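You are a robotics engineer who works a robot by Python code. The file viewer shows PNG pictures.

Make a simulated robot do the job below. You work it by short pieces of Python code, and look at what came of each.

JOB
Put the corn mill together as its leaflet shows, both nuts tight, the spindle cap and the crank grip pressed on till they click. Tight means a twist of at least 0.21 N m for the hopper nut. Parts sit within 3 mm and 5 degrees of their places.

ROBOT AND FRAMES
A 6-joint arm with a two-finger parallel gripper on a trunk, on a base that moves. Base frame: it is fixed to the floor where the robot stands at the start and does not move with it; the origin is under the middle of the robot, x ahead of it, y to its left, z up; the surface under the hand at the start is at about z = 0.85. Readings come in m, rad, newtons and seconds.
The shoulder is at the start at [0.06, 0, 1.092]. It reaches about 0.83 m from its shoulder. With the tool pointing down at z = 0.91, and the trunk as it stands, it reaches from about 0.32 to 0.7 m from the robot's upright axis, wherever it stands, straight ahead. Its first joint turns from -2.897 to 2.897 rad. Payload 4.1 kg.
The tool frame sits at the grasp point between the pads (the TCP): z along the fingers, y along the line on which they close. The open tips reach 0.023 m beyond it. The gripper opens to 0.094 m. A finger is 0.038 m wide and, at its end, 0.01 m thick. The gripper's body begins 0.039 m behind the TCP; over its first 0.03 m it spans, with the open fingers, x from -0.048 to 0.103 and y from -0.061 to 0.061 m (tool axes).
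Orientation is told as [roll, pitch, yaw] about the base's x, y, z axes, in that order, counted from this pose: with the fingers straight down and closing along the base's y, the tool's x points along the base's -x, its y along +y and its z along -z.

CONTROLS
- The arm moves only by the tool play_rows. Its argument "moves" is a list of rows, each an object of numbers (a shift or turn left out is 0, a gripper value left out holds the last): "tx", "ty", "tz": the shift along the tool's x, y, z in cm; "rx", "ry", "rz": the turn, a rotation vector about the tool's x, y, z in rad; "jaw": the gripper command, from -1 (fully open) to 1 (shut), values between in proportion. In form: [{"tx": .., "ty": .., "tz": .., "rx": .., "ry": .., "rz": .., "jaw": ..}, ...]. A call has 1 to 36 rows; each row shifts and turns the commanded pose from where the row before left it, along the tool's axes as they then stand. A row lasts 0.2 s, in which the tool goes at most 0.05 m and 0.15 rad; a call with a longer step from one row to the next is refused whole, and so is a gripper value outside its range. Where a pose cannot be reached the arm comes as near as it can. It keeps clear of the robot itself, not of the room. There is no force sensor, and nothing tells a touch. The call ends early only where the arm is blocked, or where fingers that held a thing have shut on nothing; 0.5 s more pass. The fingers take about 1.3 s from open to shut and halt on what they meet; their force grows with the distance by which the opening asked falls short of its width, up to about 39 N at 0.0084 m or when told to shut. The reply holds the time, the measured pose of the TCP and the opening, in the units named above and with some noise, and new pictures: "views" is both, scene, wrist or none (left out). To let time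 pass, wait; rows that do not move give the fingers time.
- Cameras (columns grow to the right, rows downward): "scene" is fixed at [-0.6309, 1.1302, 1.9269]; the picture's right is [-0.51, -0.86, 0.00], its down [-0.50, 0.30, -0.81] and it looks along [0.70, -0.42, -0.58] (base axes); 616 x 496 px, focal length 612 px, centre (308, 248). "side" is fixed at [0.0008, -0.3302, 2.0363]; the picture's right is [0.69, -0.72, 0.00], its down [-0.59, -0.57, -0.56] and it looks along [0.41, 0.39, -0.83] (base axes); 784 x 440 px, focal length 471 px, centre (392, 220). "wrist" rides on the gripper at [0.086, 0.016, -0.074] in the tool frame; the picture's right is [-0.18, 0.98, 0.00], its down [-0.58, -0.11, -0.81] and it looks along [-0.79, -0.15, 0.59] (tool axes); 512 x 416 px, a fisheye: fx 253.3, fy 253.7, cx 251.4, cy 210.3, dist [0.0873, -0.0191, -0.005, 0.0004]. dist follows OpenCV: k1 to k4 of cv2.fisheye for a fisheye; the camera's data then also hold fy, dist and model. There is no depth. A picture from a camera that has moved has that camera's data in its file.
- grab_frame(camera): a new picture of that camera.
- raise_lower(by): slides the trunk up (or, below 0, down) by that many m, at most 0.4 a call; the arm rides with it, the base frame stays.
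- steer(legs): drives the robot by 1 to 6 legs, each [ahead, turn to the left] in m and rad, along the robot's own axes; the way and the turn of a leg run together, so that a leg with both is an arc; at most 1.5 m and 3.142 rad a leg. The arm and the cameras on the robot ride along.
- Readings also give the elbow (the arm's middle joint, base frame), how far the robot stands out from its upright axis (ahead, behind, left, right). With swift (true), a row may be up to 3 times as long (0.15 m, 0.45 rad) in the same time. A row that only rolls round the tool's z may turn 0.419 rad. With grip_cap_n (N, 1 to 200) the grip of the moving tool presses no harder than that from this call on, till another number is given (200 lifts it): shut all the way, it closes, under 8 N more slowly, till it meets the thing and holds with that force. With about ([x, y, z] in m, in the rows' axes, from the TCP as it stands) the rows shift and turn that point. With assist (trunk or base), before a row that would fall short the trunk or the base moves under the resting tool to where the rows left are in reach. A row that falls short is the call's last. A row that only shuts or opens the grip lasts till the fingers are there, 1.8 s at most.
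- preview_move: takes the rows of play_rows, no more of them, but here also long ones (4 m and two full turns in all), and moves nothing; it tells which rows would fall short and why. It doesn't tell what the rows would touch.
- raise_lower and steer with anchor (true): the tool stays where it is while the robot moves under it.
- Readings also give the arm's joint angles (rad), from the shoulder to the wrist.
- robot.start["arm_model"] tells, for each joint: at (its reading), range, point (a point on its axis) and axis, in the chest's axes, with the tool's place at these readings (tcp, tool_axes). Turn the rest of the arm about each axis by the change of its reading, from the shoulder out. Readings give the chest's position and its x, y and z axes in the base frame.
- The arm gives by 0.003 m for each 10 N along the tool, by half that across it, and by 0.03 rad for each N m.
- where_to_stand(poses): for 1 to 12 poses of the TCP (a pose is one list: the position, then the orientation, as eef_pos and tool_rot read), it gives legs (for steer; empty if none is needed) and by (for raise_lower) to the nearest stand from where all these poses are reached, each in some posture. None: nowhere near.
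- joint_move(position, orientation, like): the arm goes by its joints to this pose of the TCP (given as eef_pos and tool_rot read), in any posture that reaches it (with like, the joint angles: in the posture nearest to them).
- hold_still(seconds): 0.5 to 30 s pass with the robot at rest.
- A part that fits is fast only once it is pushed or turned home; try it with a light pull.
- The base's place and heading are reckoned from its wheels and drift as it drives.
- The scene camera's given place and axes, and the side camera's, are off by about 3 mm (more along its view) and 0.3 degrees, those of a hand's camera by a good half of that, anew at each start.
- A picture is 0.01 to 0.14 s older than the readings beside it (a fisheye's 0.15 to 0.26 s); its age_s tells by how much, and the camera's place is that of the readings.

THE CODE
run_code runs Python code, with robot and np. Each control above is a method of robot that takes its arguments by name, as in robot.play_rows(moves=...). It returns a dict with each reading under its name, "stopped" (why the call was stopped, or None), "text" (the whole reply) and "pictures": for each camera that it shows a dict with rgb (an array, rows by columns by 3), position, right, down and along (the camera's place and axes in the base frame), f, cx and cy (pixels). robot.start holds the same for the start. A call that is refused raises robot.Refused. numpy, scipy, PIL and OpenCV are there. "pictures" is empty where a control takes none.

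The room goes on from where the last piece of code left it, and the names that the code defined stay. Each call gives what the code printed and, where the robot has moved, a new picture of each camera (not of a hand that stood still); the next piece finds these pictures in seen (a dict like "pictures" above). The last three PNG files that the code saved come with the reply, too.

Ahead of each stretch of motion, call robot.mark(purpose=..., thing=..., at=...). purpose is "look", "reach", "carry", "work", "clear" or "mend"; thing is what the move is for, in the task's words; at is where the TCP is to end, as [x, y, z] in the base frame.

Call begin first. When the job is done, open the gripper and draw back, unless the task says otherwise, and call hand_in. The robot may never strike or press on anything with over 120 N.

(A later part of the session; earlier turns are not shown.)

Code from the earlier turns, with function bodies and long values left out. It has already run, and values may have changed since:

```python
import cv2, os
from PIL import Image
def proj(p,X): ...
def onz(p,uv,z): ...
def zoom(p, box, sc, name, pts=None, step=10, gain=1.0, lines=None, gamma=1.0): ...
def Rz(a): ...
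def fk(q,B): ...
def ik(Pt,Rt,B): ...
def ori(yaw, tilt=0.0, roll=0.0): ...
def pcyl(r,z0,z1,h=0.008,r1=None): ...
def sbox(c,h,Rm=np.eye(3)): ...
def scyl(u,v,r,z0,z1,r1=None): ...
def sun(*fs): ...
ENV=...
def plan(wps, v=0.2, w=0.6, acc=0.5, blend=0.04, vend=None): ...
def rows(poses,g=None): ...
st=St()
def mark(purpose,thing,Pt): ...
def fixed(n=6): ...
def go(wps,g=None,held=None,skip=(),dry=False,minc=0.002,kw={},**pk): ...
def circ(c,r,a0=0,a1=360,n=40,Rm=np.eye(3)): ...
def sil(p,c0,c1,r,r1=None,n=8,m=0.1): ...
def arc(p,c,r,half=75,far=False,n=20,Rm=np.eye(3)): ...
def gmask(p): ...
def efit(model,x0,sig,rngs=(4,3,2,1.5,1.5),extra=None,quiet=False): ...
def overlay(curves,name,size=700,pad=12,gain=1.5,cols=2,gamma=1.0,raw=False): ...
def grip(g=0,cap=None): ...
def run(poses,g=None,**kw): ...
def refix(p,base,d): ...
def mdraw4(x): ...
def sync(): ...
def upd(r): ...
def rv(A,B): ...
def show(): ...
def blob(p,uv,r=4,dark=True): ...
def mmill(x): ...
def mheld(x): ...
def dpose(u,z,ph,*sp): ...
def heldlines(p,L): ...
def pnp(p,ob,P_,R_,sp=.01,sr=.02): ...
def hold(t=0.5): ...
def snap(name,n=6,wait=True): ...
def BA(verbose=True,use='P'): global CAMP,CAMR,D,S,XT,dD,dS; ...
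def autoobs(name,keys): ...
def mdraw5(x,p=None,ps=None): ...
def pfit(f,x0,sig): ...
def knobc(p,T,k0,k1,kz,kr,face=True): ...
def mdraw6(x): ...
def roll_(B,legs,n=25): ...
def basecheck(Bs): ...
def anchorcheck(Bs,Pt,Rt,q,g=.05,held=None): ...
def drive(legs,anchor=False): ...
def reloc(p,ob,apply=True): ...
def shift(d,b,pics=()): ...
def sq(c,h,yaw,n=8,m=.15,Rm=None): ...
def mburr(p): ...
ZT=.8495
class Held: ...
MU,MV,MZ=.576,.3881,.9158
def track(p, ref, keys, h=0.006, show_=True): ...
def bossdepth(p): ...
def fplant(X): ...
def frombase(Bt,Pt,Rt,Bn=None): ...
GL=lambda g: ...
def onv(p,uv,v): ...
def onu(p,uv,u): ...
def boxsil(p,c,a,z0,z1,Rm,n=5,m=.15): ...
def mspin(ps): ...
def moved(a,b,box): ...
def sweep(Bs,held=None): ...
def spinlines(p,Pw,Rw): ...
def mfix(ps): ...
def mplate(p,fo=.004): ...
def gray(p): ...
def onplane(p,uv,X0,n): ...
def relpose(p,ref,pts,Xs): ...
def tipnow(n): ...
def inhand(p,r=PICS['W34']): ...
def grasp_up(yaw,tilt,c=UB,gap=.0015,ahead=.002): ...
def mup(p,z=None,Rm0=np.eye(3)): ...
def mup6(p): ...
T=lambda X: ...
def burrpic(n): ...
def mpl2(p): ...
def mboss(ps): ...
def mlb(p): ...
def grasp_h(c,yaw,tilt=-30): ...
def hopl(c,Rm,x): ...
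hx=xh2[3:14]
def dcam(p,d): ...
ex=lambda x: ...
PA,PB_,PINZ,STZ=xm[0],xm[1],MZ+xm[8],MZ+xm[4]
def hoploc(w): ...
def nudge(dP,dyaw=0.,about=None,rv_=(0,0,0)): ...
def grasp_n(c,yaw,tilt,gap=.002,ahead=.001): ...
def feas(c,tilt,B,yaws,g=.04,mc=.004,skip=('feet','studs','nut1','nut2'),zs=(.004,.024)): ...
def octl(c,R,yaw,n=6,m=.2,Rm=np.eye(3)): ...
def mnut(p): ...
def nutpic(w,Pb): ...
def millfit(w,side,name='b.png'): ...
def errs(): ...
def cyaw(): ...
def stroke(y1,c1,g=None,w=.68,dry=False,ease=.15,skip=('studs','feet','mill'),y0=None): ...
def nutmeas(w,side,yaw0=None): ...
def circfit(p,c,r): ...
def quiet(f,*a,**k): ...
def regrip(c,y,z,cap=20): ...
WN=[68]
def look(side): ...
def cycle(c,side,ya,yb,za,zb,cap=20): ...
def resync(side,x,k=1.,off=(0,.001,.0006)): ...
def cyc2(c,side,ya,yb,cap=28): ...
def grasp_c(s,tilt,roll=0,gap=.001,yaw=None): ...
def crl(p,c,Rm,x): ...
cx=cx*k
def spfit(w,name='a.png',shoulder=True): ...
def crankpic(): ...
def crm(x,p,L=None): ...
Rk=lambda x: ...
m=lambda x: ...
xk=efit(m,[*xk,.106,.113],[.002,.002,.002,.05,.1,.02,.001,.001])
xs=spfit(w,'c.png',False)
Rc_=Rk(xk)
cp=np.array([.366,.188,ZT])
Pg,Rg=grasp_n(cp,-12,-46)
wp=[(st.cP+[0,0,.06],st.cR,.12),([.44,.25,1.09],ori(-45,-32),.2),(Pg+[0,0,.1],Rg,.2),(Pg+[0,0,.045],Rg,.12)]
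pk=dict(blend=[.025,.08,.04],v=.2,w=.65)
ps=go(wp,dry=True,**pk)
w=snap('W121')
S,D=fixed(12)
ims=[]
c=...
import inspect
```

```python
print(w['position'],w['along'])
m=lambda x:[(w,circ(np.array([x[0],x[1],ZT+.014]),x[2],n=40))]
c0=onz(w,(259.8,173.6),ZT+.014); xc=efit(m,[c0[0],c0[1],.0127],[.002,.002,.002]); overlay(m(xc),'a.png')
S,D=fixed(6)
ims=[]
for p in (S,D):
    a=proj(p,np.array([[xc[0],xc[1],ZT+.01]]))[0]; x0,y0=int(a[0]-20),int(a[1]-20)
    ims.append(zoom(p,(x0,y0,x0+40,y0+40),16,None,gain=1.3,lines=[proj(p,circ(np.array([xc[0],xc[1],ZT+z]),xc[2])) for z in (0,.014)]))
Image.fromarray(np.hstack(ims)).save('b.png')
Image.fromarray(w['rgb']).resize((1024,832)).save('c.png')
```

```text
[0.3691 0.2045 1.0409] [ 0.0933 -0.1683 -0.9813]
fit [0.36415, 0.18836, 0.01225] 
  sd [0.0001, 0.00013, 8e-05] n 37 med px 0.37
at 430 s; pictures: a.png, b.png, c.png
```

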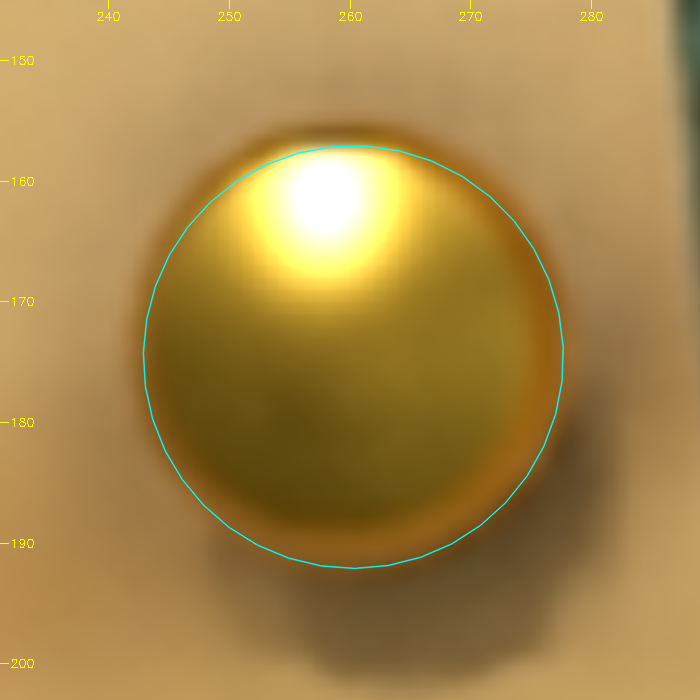

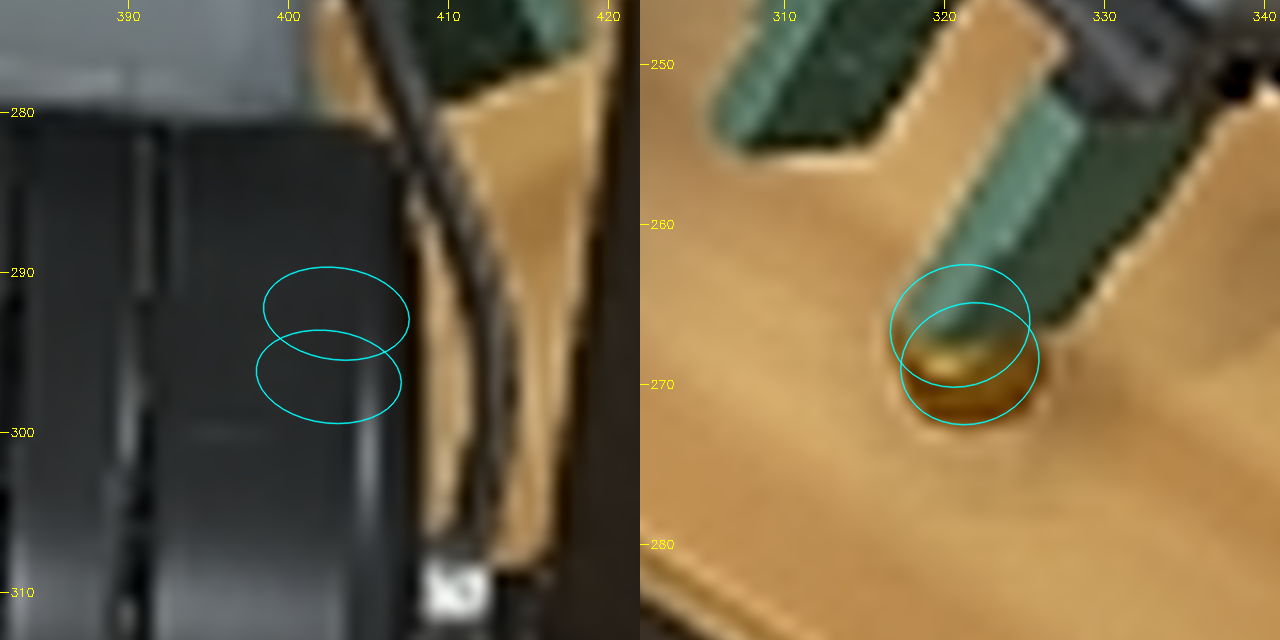

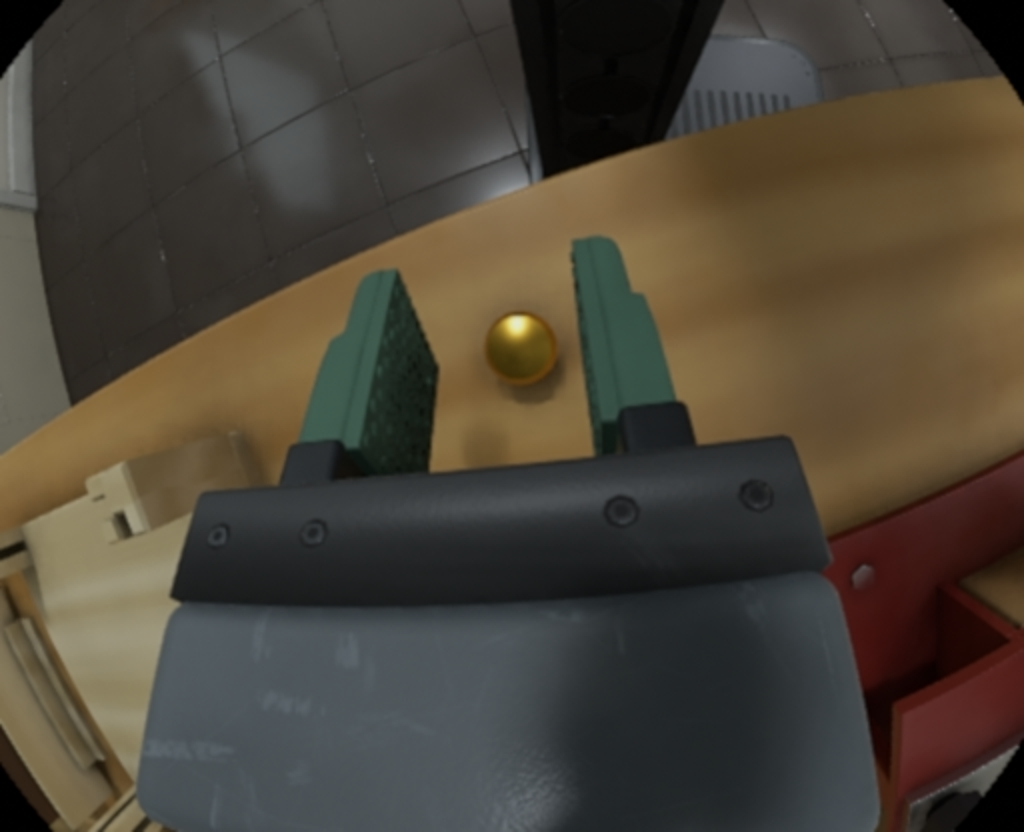

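```python
c=onz(w,(259.7,173.6),ZT+.013); print(c); c[2]=ZT; capc=c.copy()
Pg,Rg=grasp_n(c,-12,-46,gap=.002,ahead=.0); print(Pg, st.cP, st.P, st.rP)
f=fk(st.q,st.B); print(f['P'])
ps=go([(Pg,Rg,.08)],skip=('table','cap'),dry=True)
```

```text
[0.3634 0.1882 0.8625]
[0.3666 0.1875 0.8811] [0.3703 0.1871 0.9261] [0.3713 0.1868 0.928 ] [0.3729 0.1872 0.9272]
[0.3731 0.1869 0.9292]
n 5 qend [ 2.12  1.09  0.    1.47 -0.47  1.3  -0.35] max dq 0.03 min|q6| 1.3 min q4 1.47
[(('elb', 'column'), (0.0204, 0)), (('upa', 'column'), (0.0265, 4))]
at 430 s; pictures: none, as the robot has not moved
```

```python
Pg=Pg+[-.001,.0003,-.0005]
mark('reach','spindle cap',Pg)
r=go([(Pg,Rg,.08)],skip=('table','cap'))
w=snap('c.png'); print(st.cP,st.P,st.rP,fk(st.q,st.B)['P'])
zoom(w,(180,110,340,260),6,'a.png',gain=1.3,lines=[proj(w,circ(capc+[0,0,.013],.0128))])
```

```text
n 5 qend [ 2.12  1.09  0.    1.48 -0.47  1.29 -0.34] max dq 0.03 min|q6| 1.29 min q4 1.48
[(('elb', 'column'), (0.0204, 0)), (('upa', 'column'), (0.0263, 4))]
t 431.2 stopped None P [0.3653 0.1874 0.8825] ytr [-11.97 -46.21   0.06] g 0.0404 q [ 2.121  1.089  0.     1.473 -0.466  1.306 -0.347] B [0.1401 0.4861 1.2695 1.156 ]
  pic-cmd mm [-0.3 -0.4  1.8] mrad [ 1.4  3.4 -0.3]  pic-read mm [-1.3 -0.2 -0.1] [ 1.  -1.8 -0.9]
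[0.3656 0.1878 0.8806] [0.3652 0.1872 0.882 ] [0.3666 0.1874 0.8821] [0.3674 0.1876 0.8831]
at 432 s; pictures: scene, wrist, side, a.png
```

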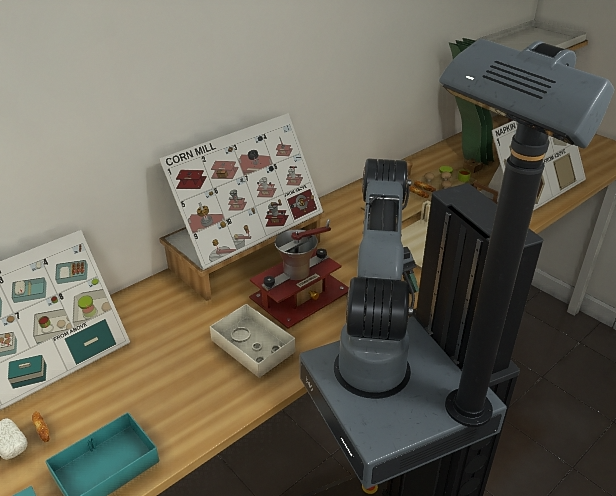

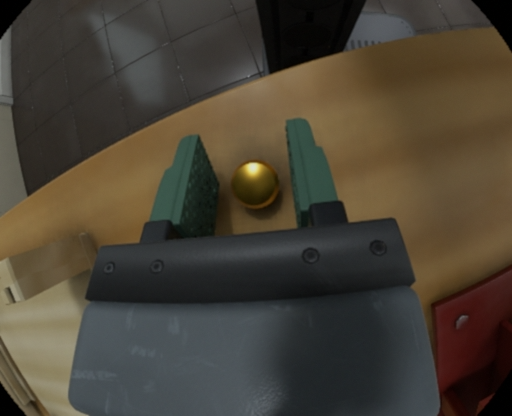

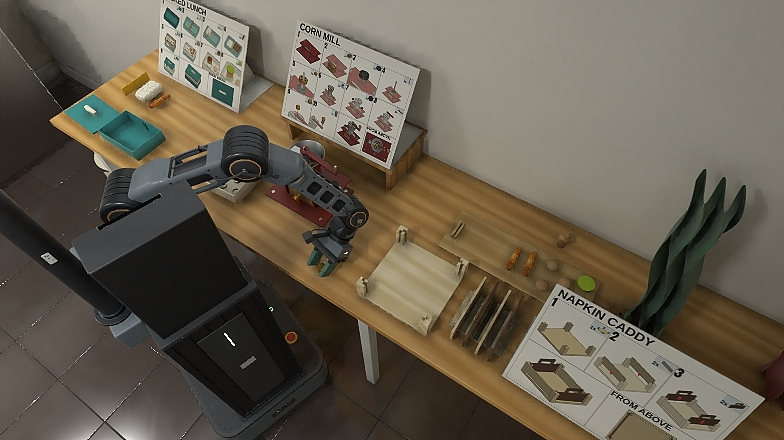

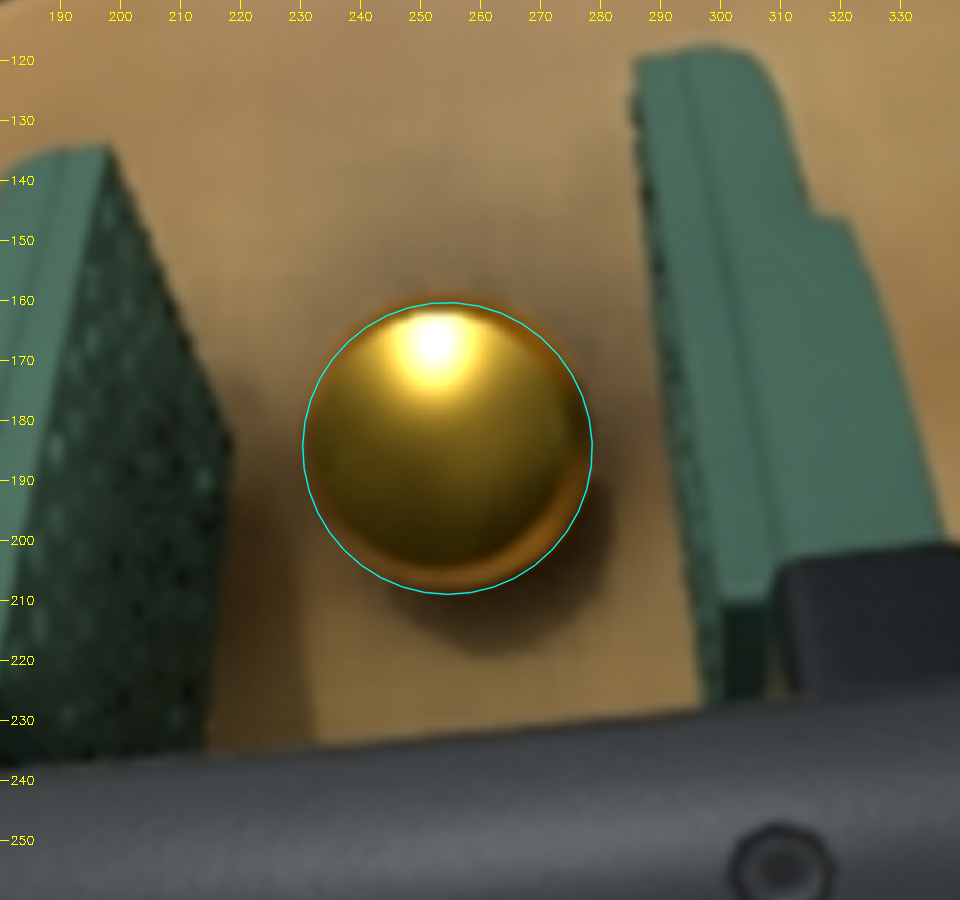

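```python
r=grip(0)
w=snap('c.png',wait=False); 
print(st.cP,st.P,st.rP,fk(st.q,st.B)['P'])
zoom(w,(200,130,310,240),8,'a.png',gain=1.3,lines=[proj(w,circ(capc+[0,0,.013],.0128))])
```

```text
t 432.6 stopped None P [0.3652 0.1872 0.882 ] ytr [-11.95 -46.19   0.08] g 0.0247 q [ 2.121  1.091  0.     1.473 -0.466  1.304 -0.347] B [0.1401 0.4861 1.2695 1.156 ]
  pic-cmd mm [-0.4 -0.6  1.3] mrad [ 1.7  3.1 -0.2]  pic-read mm [-2.1 -0.2  0.5] [ 1.5 -1.1 -1.9]
[0.3656 0.1878 0.8806] [0.3652 0.1872 0.882 ] [0.3673 0.1874 0.8815] [0.3674 0.1877 0.8831]
at 433 s; pictures: scene, wrist, side, a.png
```

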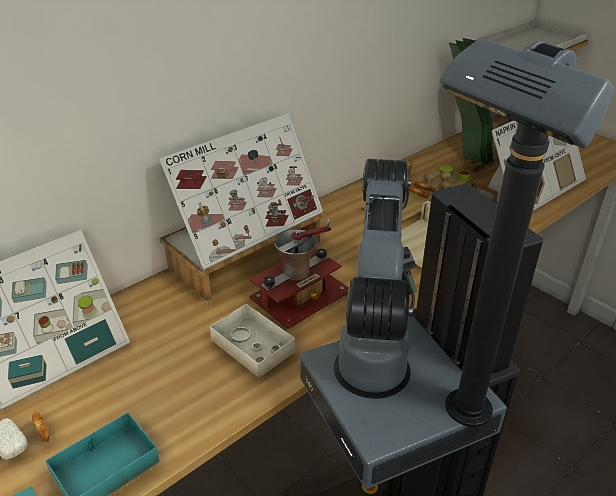

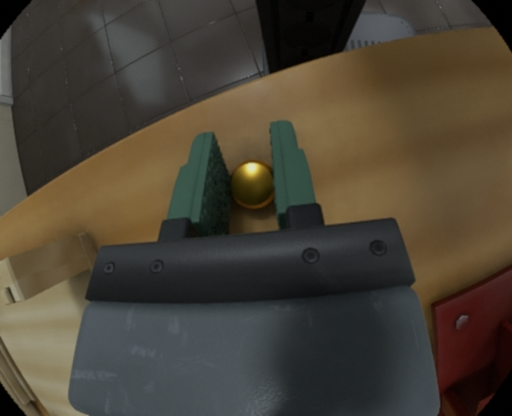

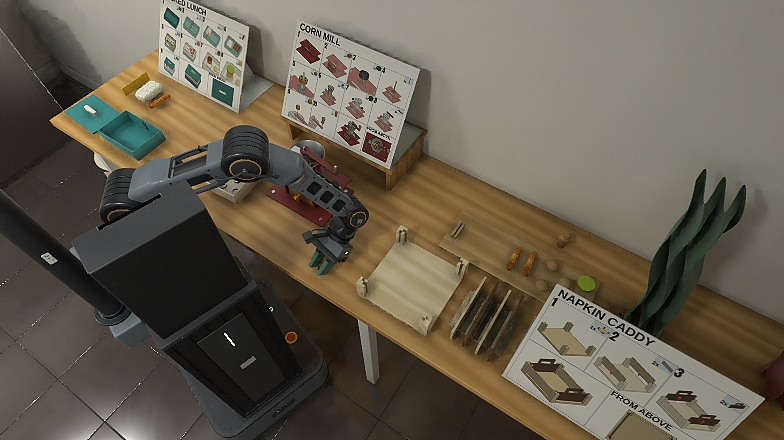

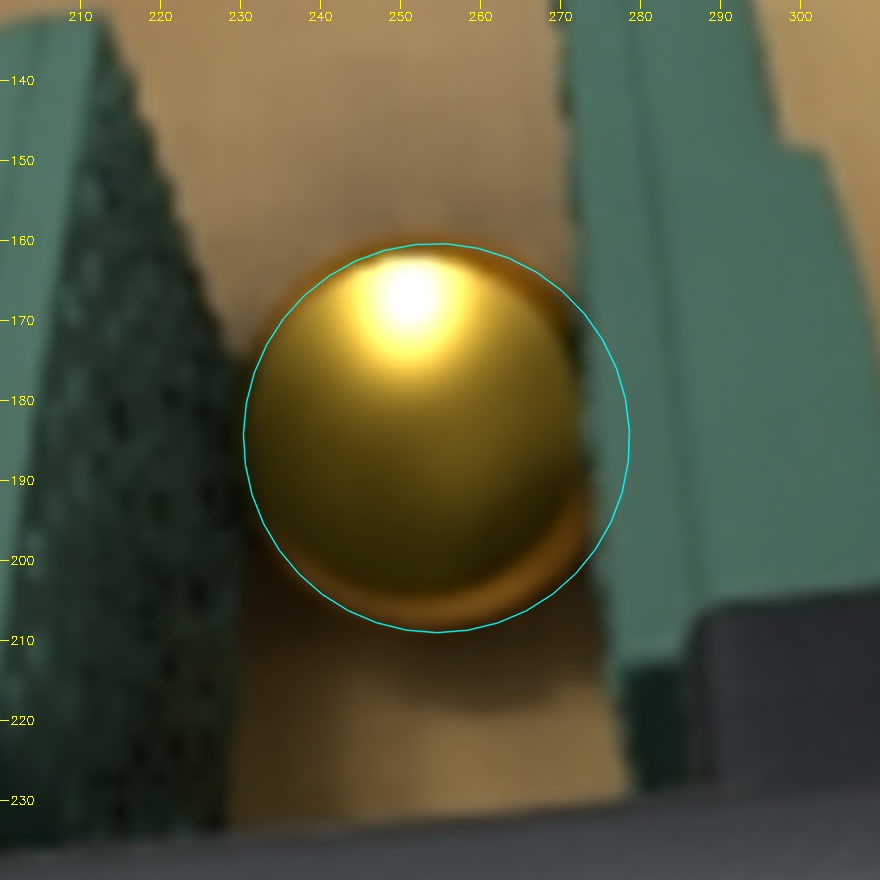

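```python
wcap=w
c=onz(w,(252.4,183.9),ZT+.013); print(c); c[2]=ZT
H=Held(c,Rz(np.radians(-12)),np.vstack([pcyl(.013,0,.014),pcyl(.012,.014,.023,r1=.004)])); print(H.p, H.R.round(3))
zoom(w,(215,145,295,225),11,'a.png',gain=1.3,lines=[proj(w,circ(c+[0,0,z],.013)) for z in (0,.013)])
ENV.pop('cap',None)
print(xk, cx, PINZ)
SPX=np.array([.5754,.3868])
for yaw in (-45,-60,-75,-90):
    print('yaw',yaw)
    wps=[H.at(c+[0.005,0,.09],-12),H.at([.46,.25,1.12],(yaw-12)/2),H.at([SPX[0]-.006,SPX[1]-.022,1.085],yaw)]
    ps=go(wps,held=H.pts,skip=('table',),dry=True,blend=.08)
    q=ik(*H.at([*SPX,1.036],yaw),st.B); print(np.round(q,2))
```

```text
[0.3626 0.1875 0.8625]
[-0.0216 -0.0004  0.0244] [[-0.692 -0.001  0.722]
 [ 0.     1.     0.001]
 [-0.722  0.001 -0.692]]
[ 0.5756  0.3843  1.0279 -1.5787  0.2139  0.0253  0.106   0.1131] [0.0087 0.0136 0.0043 0.0075 0.1044 0.0284] 1.047402370857234
yaw -45
n 15 qend [1.76 0.81 0.   1.19 0.22 1.92 0.28] max dq 0.12 min|q6| 1.29 min q4 1.19
[(('elb', 'column'), (0.0145, 3)), (('upa', 'column'), (0.0263, 0))]
[[ 1.72  0.86  0.    1.25  0.24  1.8   0.29]
 [ 1.72  0.86  0.    1.25 -2.9  -1.8  -2.85]]
yaw -60
n 15 qend [1.82 0.76 0.   1.27 0.37 1.83 0.46] max dq 0.14 min|q6| 1.29 min q4 1.27
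[(('elb', 'column'), (0.0139, 4)), (('upa', 'column'), (0.0263, 0))]
[[ 1.78  0.81  0.    1.34  0.38  1.71  0.45]
 [ 1.78  0.81  0.    1.34 -2.76 -1.71 -2.69]]
yaw -75
n 16 qend [1.87 0.69 0.   1.38 0.5  1.71 0.61] max dq 0.13 min|q6| 1.29 min q4 1.3
[(('elb', 'column'), (0.0133, 4)), (('upa', 'column'), (0.0263, 0))]
[[ 1.83  0.75  0.    1.45  0.52  1.59  0.58]
 [ 1.83  0.75  0.    1.45 -2.63 -1.59 -2.56]]
yaw -90
n 17 qend [1.91 0.62 0.   1.52 0.62 1.57 0.74] max dq 0.13 min|q6| 1.29 min q4 1.32
[(('elb', 'column'), (0.0125, 4)), (('upa', 'column'), (0.0263, 0))]
[[ 1.87  0.68  0.    1.58  0.64  1.45  0.7 ]
 [ 1.87  0.68  0.    1.58 -2.5  -1.45 -2.45]]
at 433 s; pictures: a.png
```

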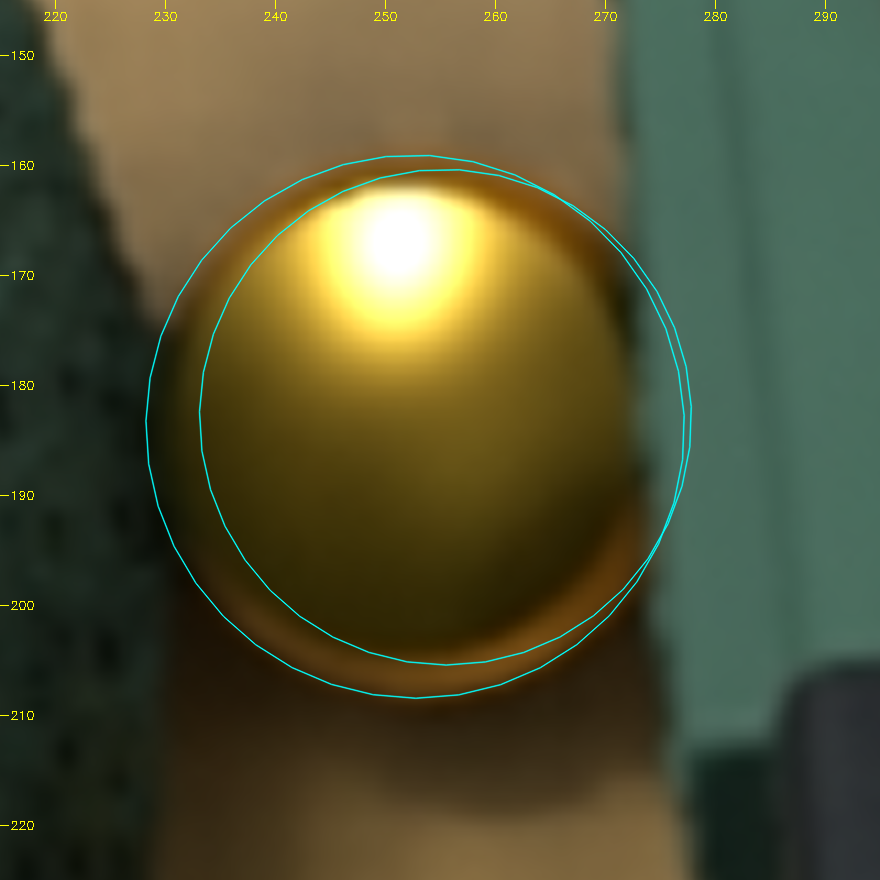

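```python
yaw=-60
pre=np.array([SPX[0]+.010,SPX[1]-.018,1.064])
wps=[H.at(c+[0.005,0,.09],-12),H.at([.47,.25,1.10],(yaw-12)/2),H.at(pre+[0,-.015,.025],yaw),H.at(pre,yaw,.1)]
ps=go(wps+[H.at([*SPX,1.036],yaw)],held=None,skip=('table',),dry=True,blend=.08)
ps=go(wps,held=H.pts,skip=('table',),dry=True,blend=.08)
```

```text
n 17 qend [1.78 0.81 0.   1.34 0.38 1.71 0.45] max dq 0.15 min|q6| 1.29 min q4 1.16
[(('fing', 'crank'), (-0.0012, 16)), (('fing', 'spindle'), (0.0055, 16)), (('elb', 'column'), (0.0145, 3)), (('fing', 'hopper'), (0.022, 16)), (('upa', 'column'), (0.0263, 0))]
n 16 qend [1.8  0.83 0.   1.22 0.38 1.81 0.47] max dq 0.14 min|q6| 1.29 min q4 1.17
[(('elb', 'column'), (0.0148, 3)), (('held', 'spindle'), (0.0163, 15)), (('held', 'crank'), (0.024, 15)), (('fing', 'spindle'), (0.0257, 15)), (('upa', 'column'), (0.0263, 0)), (('fing', 'crank'), (0.0284, 15))]
at 433 s; pictures: none, as the robot has not moved
```

```python
mark('carry','spindle cap',H.at([*SPX,1.05],yaw)[0])
r=go(wps,held=H.pts,skip=('table',),blend=.08)
w=snap('c.png'); H.now(); print(errs())
zoom(w,(140,70,370,260),5,'a.png',gain=1.5,lines=[proj(w,circ(np.array([*SPX,PINZ]),.00285)),proj(w,circ(np.array([.5757,.3873,1.016]),.056)),proj(w,circ(H.now()+[0,0,.013],.013))])
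```

```text
n 16 qend [1.8  0.83 0.   1.22 0.38 1.81 0.47] max dq 0.14 min|q6| 1.29 min q4 1.17
[(('elb', 'column'), (0.0148, 3)), (('held', 'spindle'), (0.0163, 15)), (('held', 'crank'), (0.024, 15)), (('fing', 'spindle'), (0.0257, 15)), (('upa', 'column'), (0.0263, 0)), (('fing', 'crank'), (0.0284, 15))]
t 436.1 stopped None P [0.5883 0.3661 1.0963] ytr [-60.12 -46.01  -0.01] g 0.0247 q [1.792 0.831 0.    1.208 0.379 1.819 0.478] B [0.14   0.486  1.2695 1.156 ]
  pic-cmd mm [ 1.3 -0.6 -0.2] mrad [-3.4 -0.6 -1.7]  pic-read mm [ 0.4 -1.   0.3] [-1.2 -2.1 -1.1]
part at [0.5873 0.3682 1.0638] rot xyz deg [ -0.07  -0.18 -60.07] lean mrad [-0.5  3.4]
  err pic/read/fk [[1.9, -0.6, -0.2, -3.4, -0.5, -1.2], [1.4, 0.4, -0.4, -2.3, 1.5, -0.6], [3.1, 1.5, 0.9, -2.4, 1.0, 4.0]]
[ 2.116   0.4511  0.1306 -2.7     0.6667  0.7333]
part at [0.5873 0.3682 1.0638] rot xyz deg [ -0.07  -0.18 -60.07] lean mrad [-0.5  3.4]
at 437 s; pictures: scene, wrist, side, a.png
```

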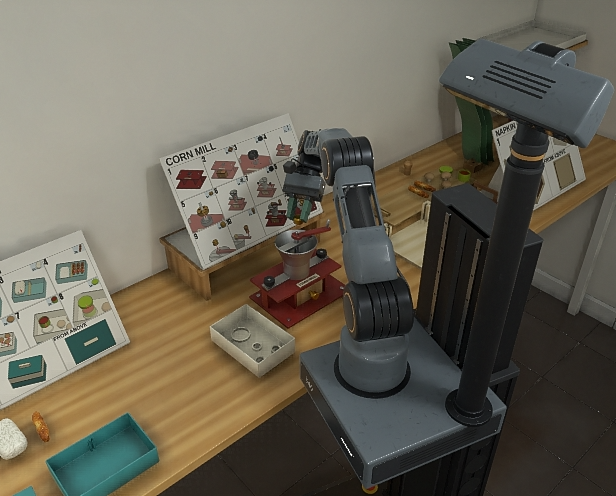

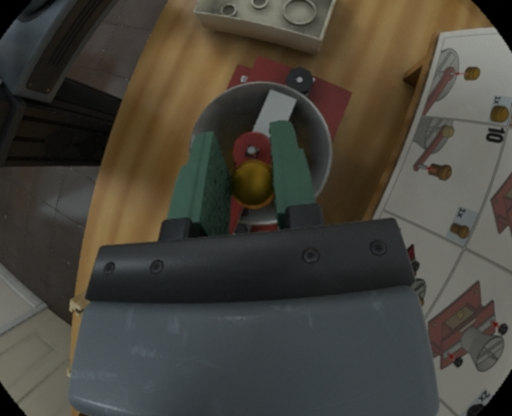

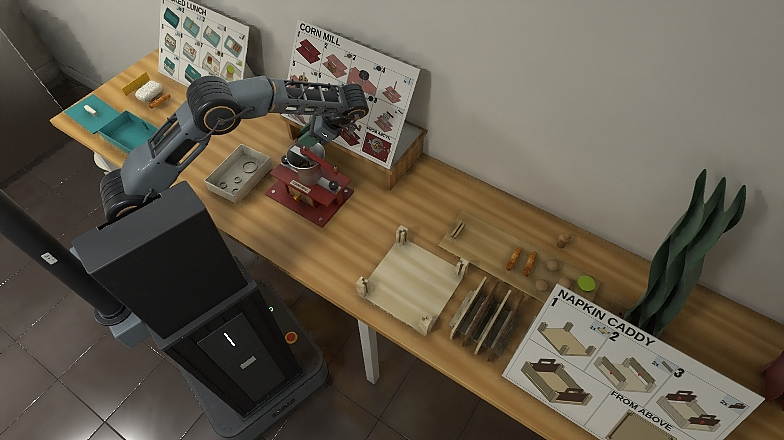

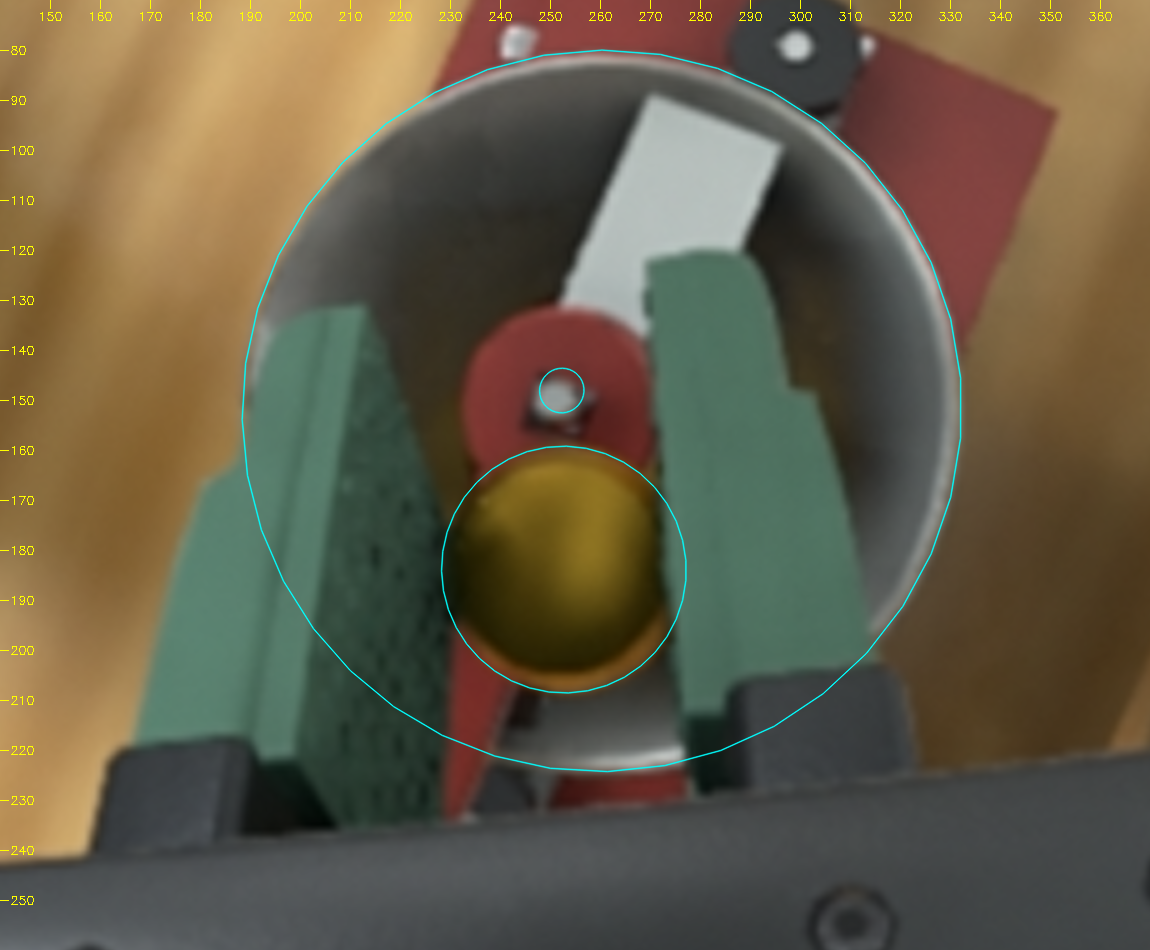

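```python
print(hx)
def capfit(w,name='a.png',pin=False,off=(0,0)):
    mk=gmask(w).copy(); Pw=w['P']+w['R']@H.p
    cv2.fillConvexPoly(mk,cv2.convexHull(np.int32(proj(w,np.vstack([circ(Pw+[0,0,z],.015) for z in (0,.013)])))),1)
    cv2.fillConvexPoly(mk,cv2.convexHull(np.int32(proj(w,np.vstack([circ(np.array([*SPX,1.034])+[0,d,0],r) for d,r in ((0,.016),(-.08,.012))])))),1)
    q=dict(w); q['mask']=mk
    def m(x):
        c=np.array(x[:3]); Rm=Rz(np.radians(-90.15)+x[3]); L=hopl(c,Rm,hx)
        return [(q,l) for l in L[1:4]+[L[5]]]
    x=efit(m,[.5752,.3865,MZ+.001,0],[.002,.002,.002,.01]); overlay(m(x),name,gain=1.6,size=1000)
    pz=x[2]+PINZ-MZ-.001
    if pin is not False:
        pp=onz(w,pin,pz); print('pin',pp,'off',(pp[:2]-x[:2])*1000); off=pp[:2]-x[:2]
    d=Pw-[x[0]+off[0],x[1]+off[1],pz]; print('cap - pin top mm',np.round(d*1000,2)); return x,d,off
zoom(w,(238,137,264,163),34,'b.png',gain=1.5,step=2)
g_=w['rgb'][143:157,244:258].astype(float); wt=np.clip(g_[...,1]-60,0,None); yy,xx=np.mgrid[143:157,244:258]; print((wt*xx).sum()/wt.sum(),(wt*yy).sum()/wt.sum())
print(np.int32(g_[...,1]))
x,d,off=capfit(w,pin=(251.0,149.5))
```

```text
[0.0947 0.0112 0.0066 0.0993 0.0544 0.0031 0.0139 0.0045 0.108  0.0919 0.0503]
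251.0181311018131 149.75034867503487
[[ 37  37  36  36  35  35  36  35  34  35  35  34  33  34]
 [ 36  36  36  34  32  32  35  36  35  35  34  33  33  33]
 [ 35  35  35  33  28  29  39  43  43  40  37  34  33  33]
 [ 35  35  37  39  42  48  59  64  62  57  48  39  35  34]
 [ 35  35  38  49  63  76  85  88  86  78  66  49  40  38]
 [ 35  35  39  56  80  94 101 102 100  94  78  54  45  46]
 [ 34  35  40  61  89 101 103 104 103 101  87  62  49  53]
 [ 35  33  41  66  93 103 103 104 104 104  95  74  53  48]
 [ 34  31  39  64  91 101 104 105 103  97  86  66  46  34]
 [ 33  28  31  49  72  87  97  99  94  85  71  53  34  21]
 [ 32  25  24  33  49  62  70  72  70  64  55  39  23  13]
 [ 29  23  20  22  30  37  40  42  43  42  38  28  18  13]
 [ 27  21  19  19  20  22  21  22  27  32  35  32  23  17]
 [ 29  25  23  23  24  23  20  19  22  31  38  37  25  19]]
fit [0.57647, 0.38689, 0.92115, 0.00618] 
  sd [0.0001, 0.00014, 0.00034, 0.00464] n 52 med px 0.14
pin [0.5757 0.3855 1.0518] off [-0.7659 -1.4252]
cap - pin top mm [ 11.55 -17.24  12.08]
at 437 s; pictures: b.png, a.png
```

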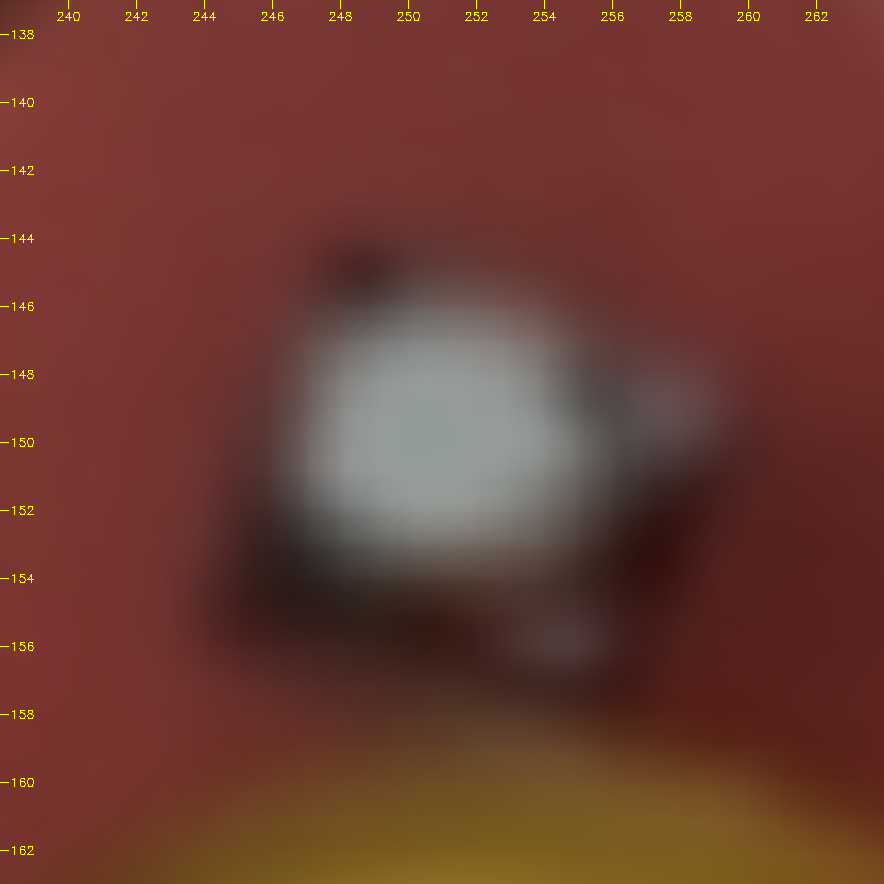

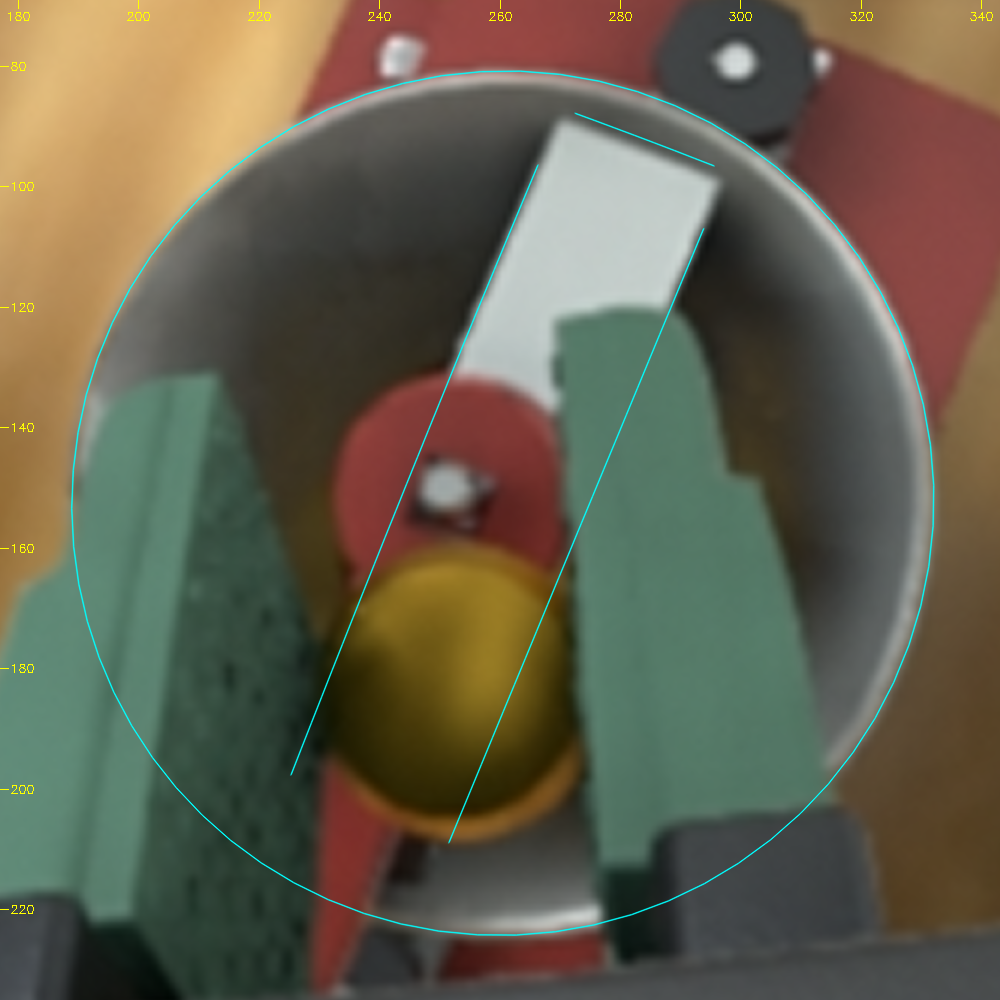

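```python
hy=hx.copy(); hy[4]=.0557; hy[10]=.0495
def capfit(w,name='a.png',pin=False,off=(0,0),cal=False):
    mk=gmask(w).copy(); Pw=w['P']+w['R']@H.p
    cv2.fillConvexPoly(mk,cv2.convexHull(np.int32(proj(w,np.vstack([circ(Pw+[0,0,z],.015) for z in (0,.013)])))),1)
    cv2.fillConvexPoly(mk,cv2.convexHull(np.int32(proj(w,np.vstack([circ(np.array([*SPX,1.034])+[0,d,0],r) for d,r in ((0,.016),(-.08,.012))])))),1)
    q=dict(w); q['mask']=mk
    def m(x):
        h=hy.copy(); h[[4,10,1]]=x[4:7]
        c=np.array(x[:3]); Rm=Rz(np.radians(-90.15)+x[3]); L=hopl(c,Rm,h); L[5]=circ(c+[0,0,h[3]],h[4],n=140)
        return [(q,l) for l in L[1:4]+[L[5]]]
    s=.002 if cal else 1e-6
    x=efit(m,[.5762,.3869,MZ+.001,0,*hy[[4,10,1]]],[.002,.002,1e-6 if cal else .002,.01,s,s,s],rngs=(2.5,2,1.5,1.5)); overlay(m(x),name,gain=1.6,size=1000)
    if cal: hy[[4,10,1]]=x[4:7]
    pz=x[2]+PINZ-MZ-.001
    if pin is not False:
        pp=onz(w,pin,pz); print('pin',pp,'off',(pp[:2]-x[:2])*1000); off=pp[:2]-x[:2]
    d=Pw-[x[0]+off[0],x[1]+off[1],pz]; print('cap - pin top mm',np.round(d*1000,2)); return x,d,off
x,d,off=capfit(w,pin=(251.0,149.7),cal=True)
```

```text
fit [0.5759, 0.38706, 0.9168, 0.00684, 0.05562, 0.04994, 0.01137] 
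  sd [7e-05, 0.0001, 0.0, 0.00415, 7e-05, 0.00017, 0.00013] n 100 med px 0.13
pin [0.5751 0.3855 1.0474] off [-0.8341 -1.5614]
cap - pin top mm [ 12.19 -17.27  16.43]
at 437 s; pictures: a.png
```

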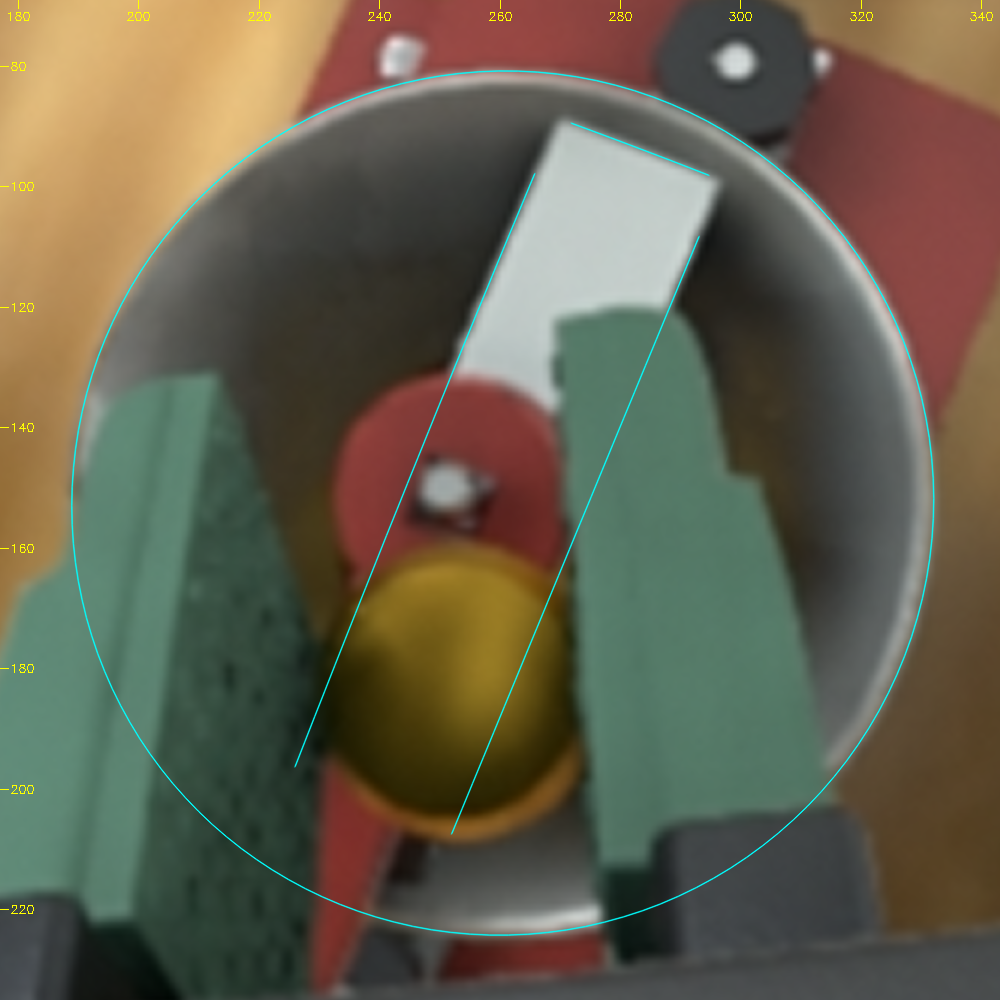

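```python
wpre=w
r=go([nudge([-.0119,.0169,-.0130])+(.04,)],skip=('spindle','crank','hopper'))
w=snap('c.png'); H.now(); print(errs()); x,d,_=capfit(w,off=off)
```

```text
n 5 qend [1.78 0.78 0.   1.34 0.38 1.74 0.46] max dq 0.03 min|q6| 1.74 min q4 1.22
[]
t 437.8 stopped None P [0.5757 0.384  1.0857] ytr [-60.07 -46.05  -0.06] g 0.0247 q [1.777 0.784 0.    1.33  0.382 1.744 0.461] B [0.1401 0.486  1.2695 1.156 ]
  pic-cmd mm [0.6 0.4 2.2] mrad [-3.   0.3 -0.2]  pic-read mm [-0.8  0.7 -0. ] [-0.8 -1.1 -0.6]
part at [0.574  0.3861 1.0527] rot xyz deg [ -0.12  -0.13 -60.03] lean mrad [0.6 3.1]
  err pic/read/fk [[0.5, 0.4, 1.7, -3.1, 0.6, -0.5], [1.2, -0.3, 1.7, -2.3, 1.5, -0.6], [1.5, 1.3, 1.8, -1.7, 3.2, 3.7]]
[ 1.0553  0.4714  1.7512 -2.3667  1.7667  0.8667]
fit [0.57585, 0.38628, 0.91842, 0.0103, 0.05562, 0.04994, 0.01137] 
  sd [9e-05, 0.00017, 0.00049, 0.00937, 0.0, 0.0, 0.0] n 67 med px 0.26
cap - pin top mm [-1.05  1.39  3.72]
at 438 s; pictures: scene, wrist, side, a.png
```

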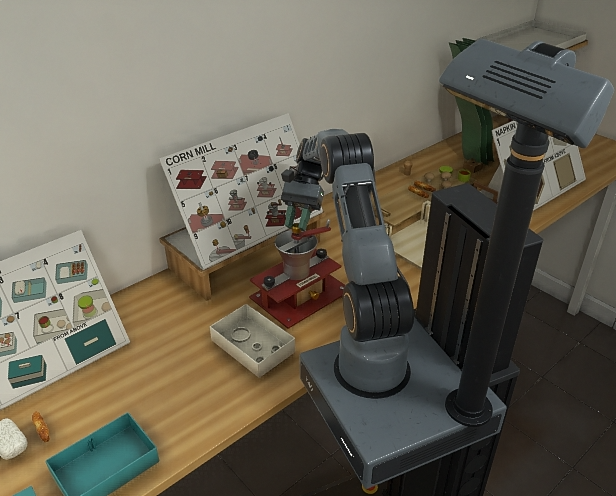

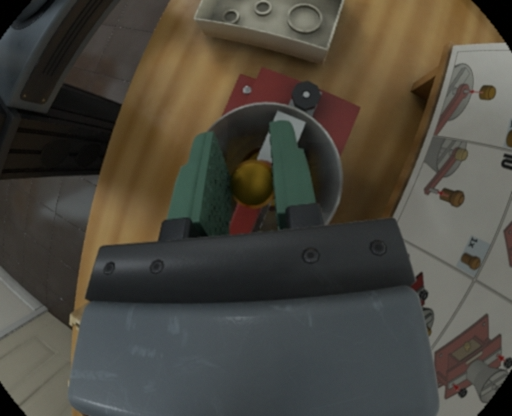

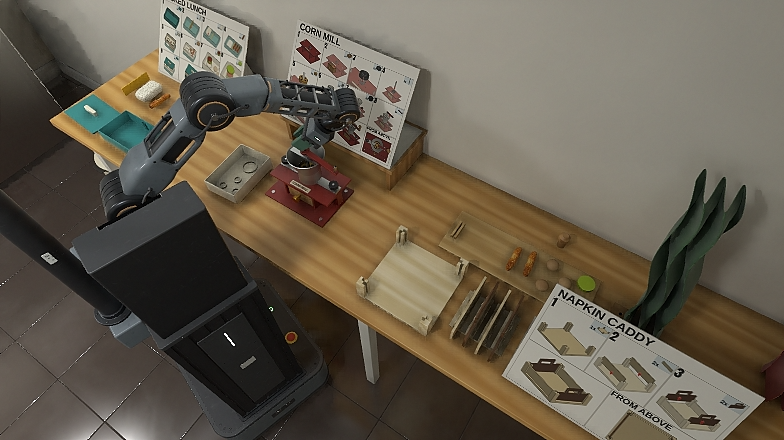

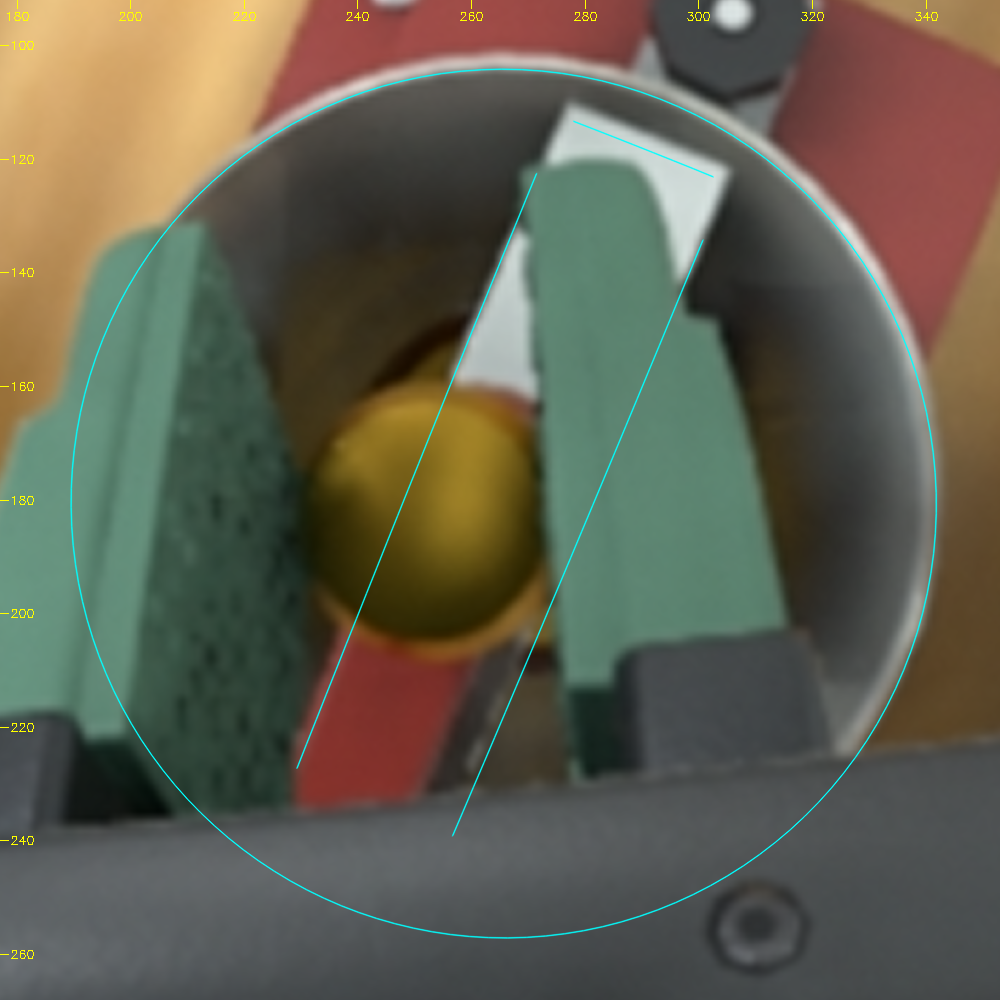

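```python
def capfit(w,name='a.png',pin=False,off=(0,0),cal=False,sz=.001):
    mk=gmask(w).copy(); Pw=w['P']+w['R']@H.p
    cv2.fillConvexPoly(mk,cv2.convexHull(np.int32(proj(w,np.vstack([circ(Pw+[0,0,z],.015) for z in (0,.013)])))),1)
    cv2.fillConvexPoly(mk,cv2.convexHull(np.int32(proj(w,np.vstack([circ(np.array([*SPX,1.034])+[0,d,0],r) for d,r in ((0,.016),(-.08,.012))])))),1)
    q=dict(w); q['mask']=mk
    def m(x):
        h=hy.copy(); h[[4,10,1]]=x[4:7]
        c=np.array(x[:3]); Rm=Rz(np.radians(-90.15)+x[3]); L=hopl(c,Rm,h); L[5]=circ(c+[0,0,h[3]],h[4],n=140)
        return [(q,l) for l in L[1:4]+[L[5]]]
    s=.002 if cal else 1e-6
    x=efit(lambda x:m(x)[:3],[.5759,.3875,MZ+.001,.0068,*hy[[4,10,1]]],[.003,.003,1e-6,1e-6,1e-6,1e-6,1e-6],rngs=(5,3,2),quiet=True)
    x=efit(m,x,[.002,.002,1e-6 if cal else sz,.003,s,s,s],rngs=(1.5,1.2,1.2,1.2)); overlay(m(x),name,gain=1.6,size=1000)
    if cal: hy[[4,10,1]]=x[4:7]
    pz=x[2]+PINZ-MZ-.001
    if pin is not False:
        pp=onz(w,pin,pz); print('pin',pp,'off',(pp[:2]-x[:2])*1000); off=pp[:2]-x[:2]
    d=Pw-[x[0]+off[0],x[1]+off[1],pz]; print('cap - pin top mm',np.round(d*1000,2)); return x,d,off
x,d,off=capfit(wpre,'b.png',pin=(251.0,149.7),cal=True)
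x,d,_=capfit(w,off=off)
```

```text
fit [0.57589, 0.38708, 0.9168, 0.00724, 0.05561, 0.04991, 0.01136] 
  sd [7e-05, 0.0001, 0.0, 0.00251, 7e-05, 0.00018, 0.00013] n 98 med px 0.08
pin [0.5751 0.3855 1.0474] off [-0.8247 -1.5845]
cap - pin top mm [ 12.19 -17.27  16.43]
fit [0.57558, 0.38831, 0.9184, 0.00557, 0.05561, 0.04991, 0.01136] 
  sd [7e-05, 0.00014, 0.00041, 0.00295, 0.0, 0.0, 0.0] n 77 med px 0.06
cap - pin top mm [-0.79 -0.61  3.74]
at 438 s; pictures: b.png, a.png
```

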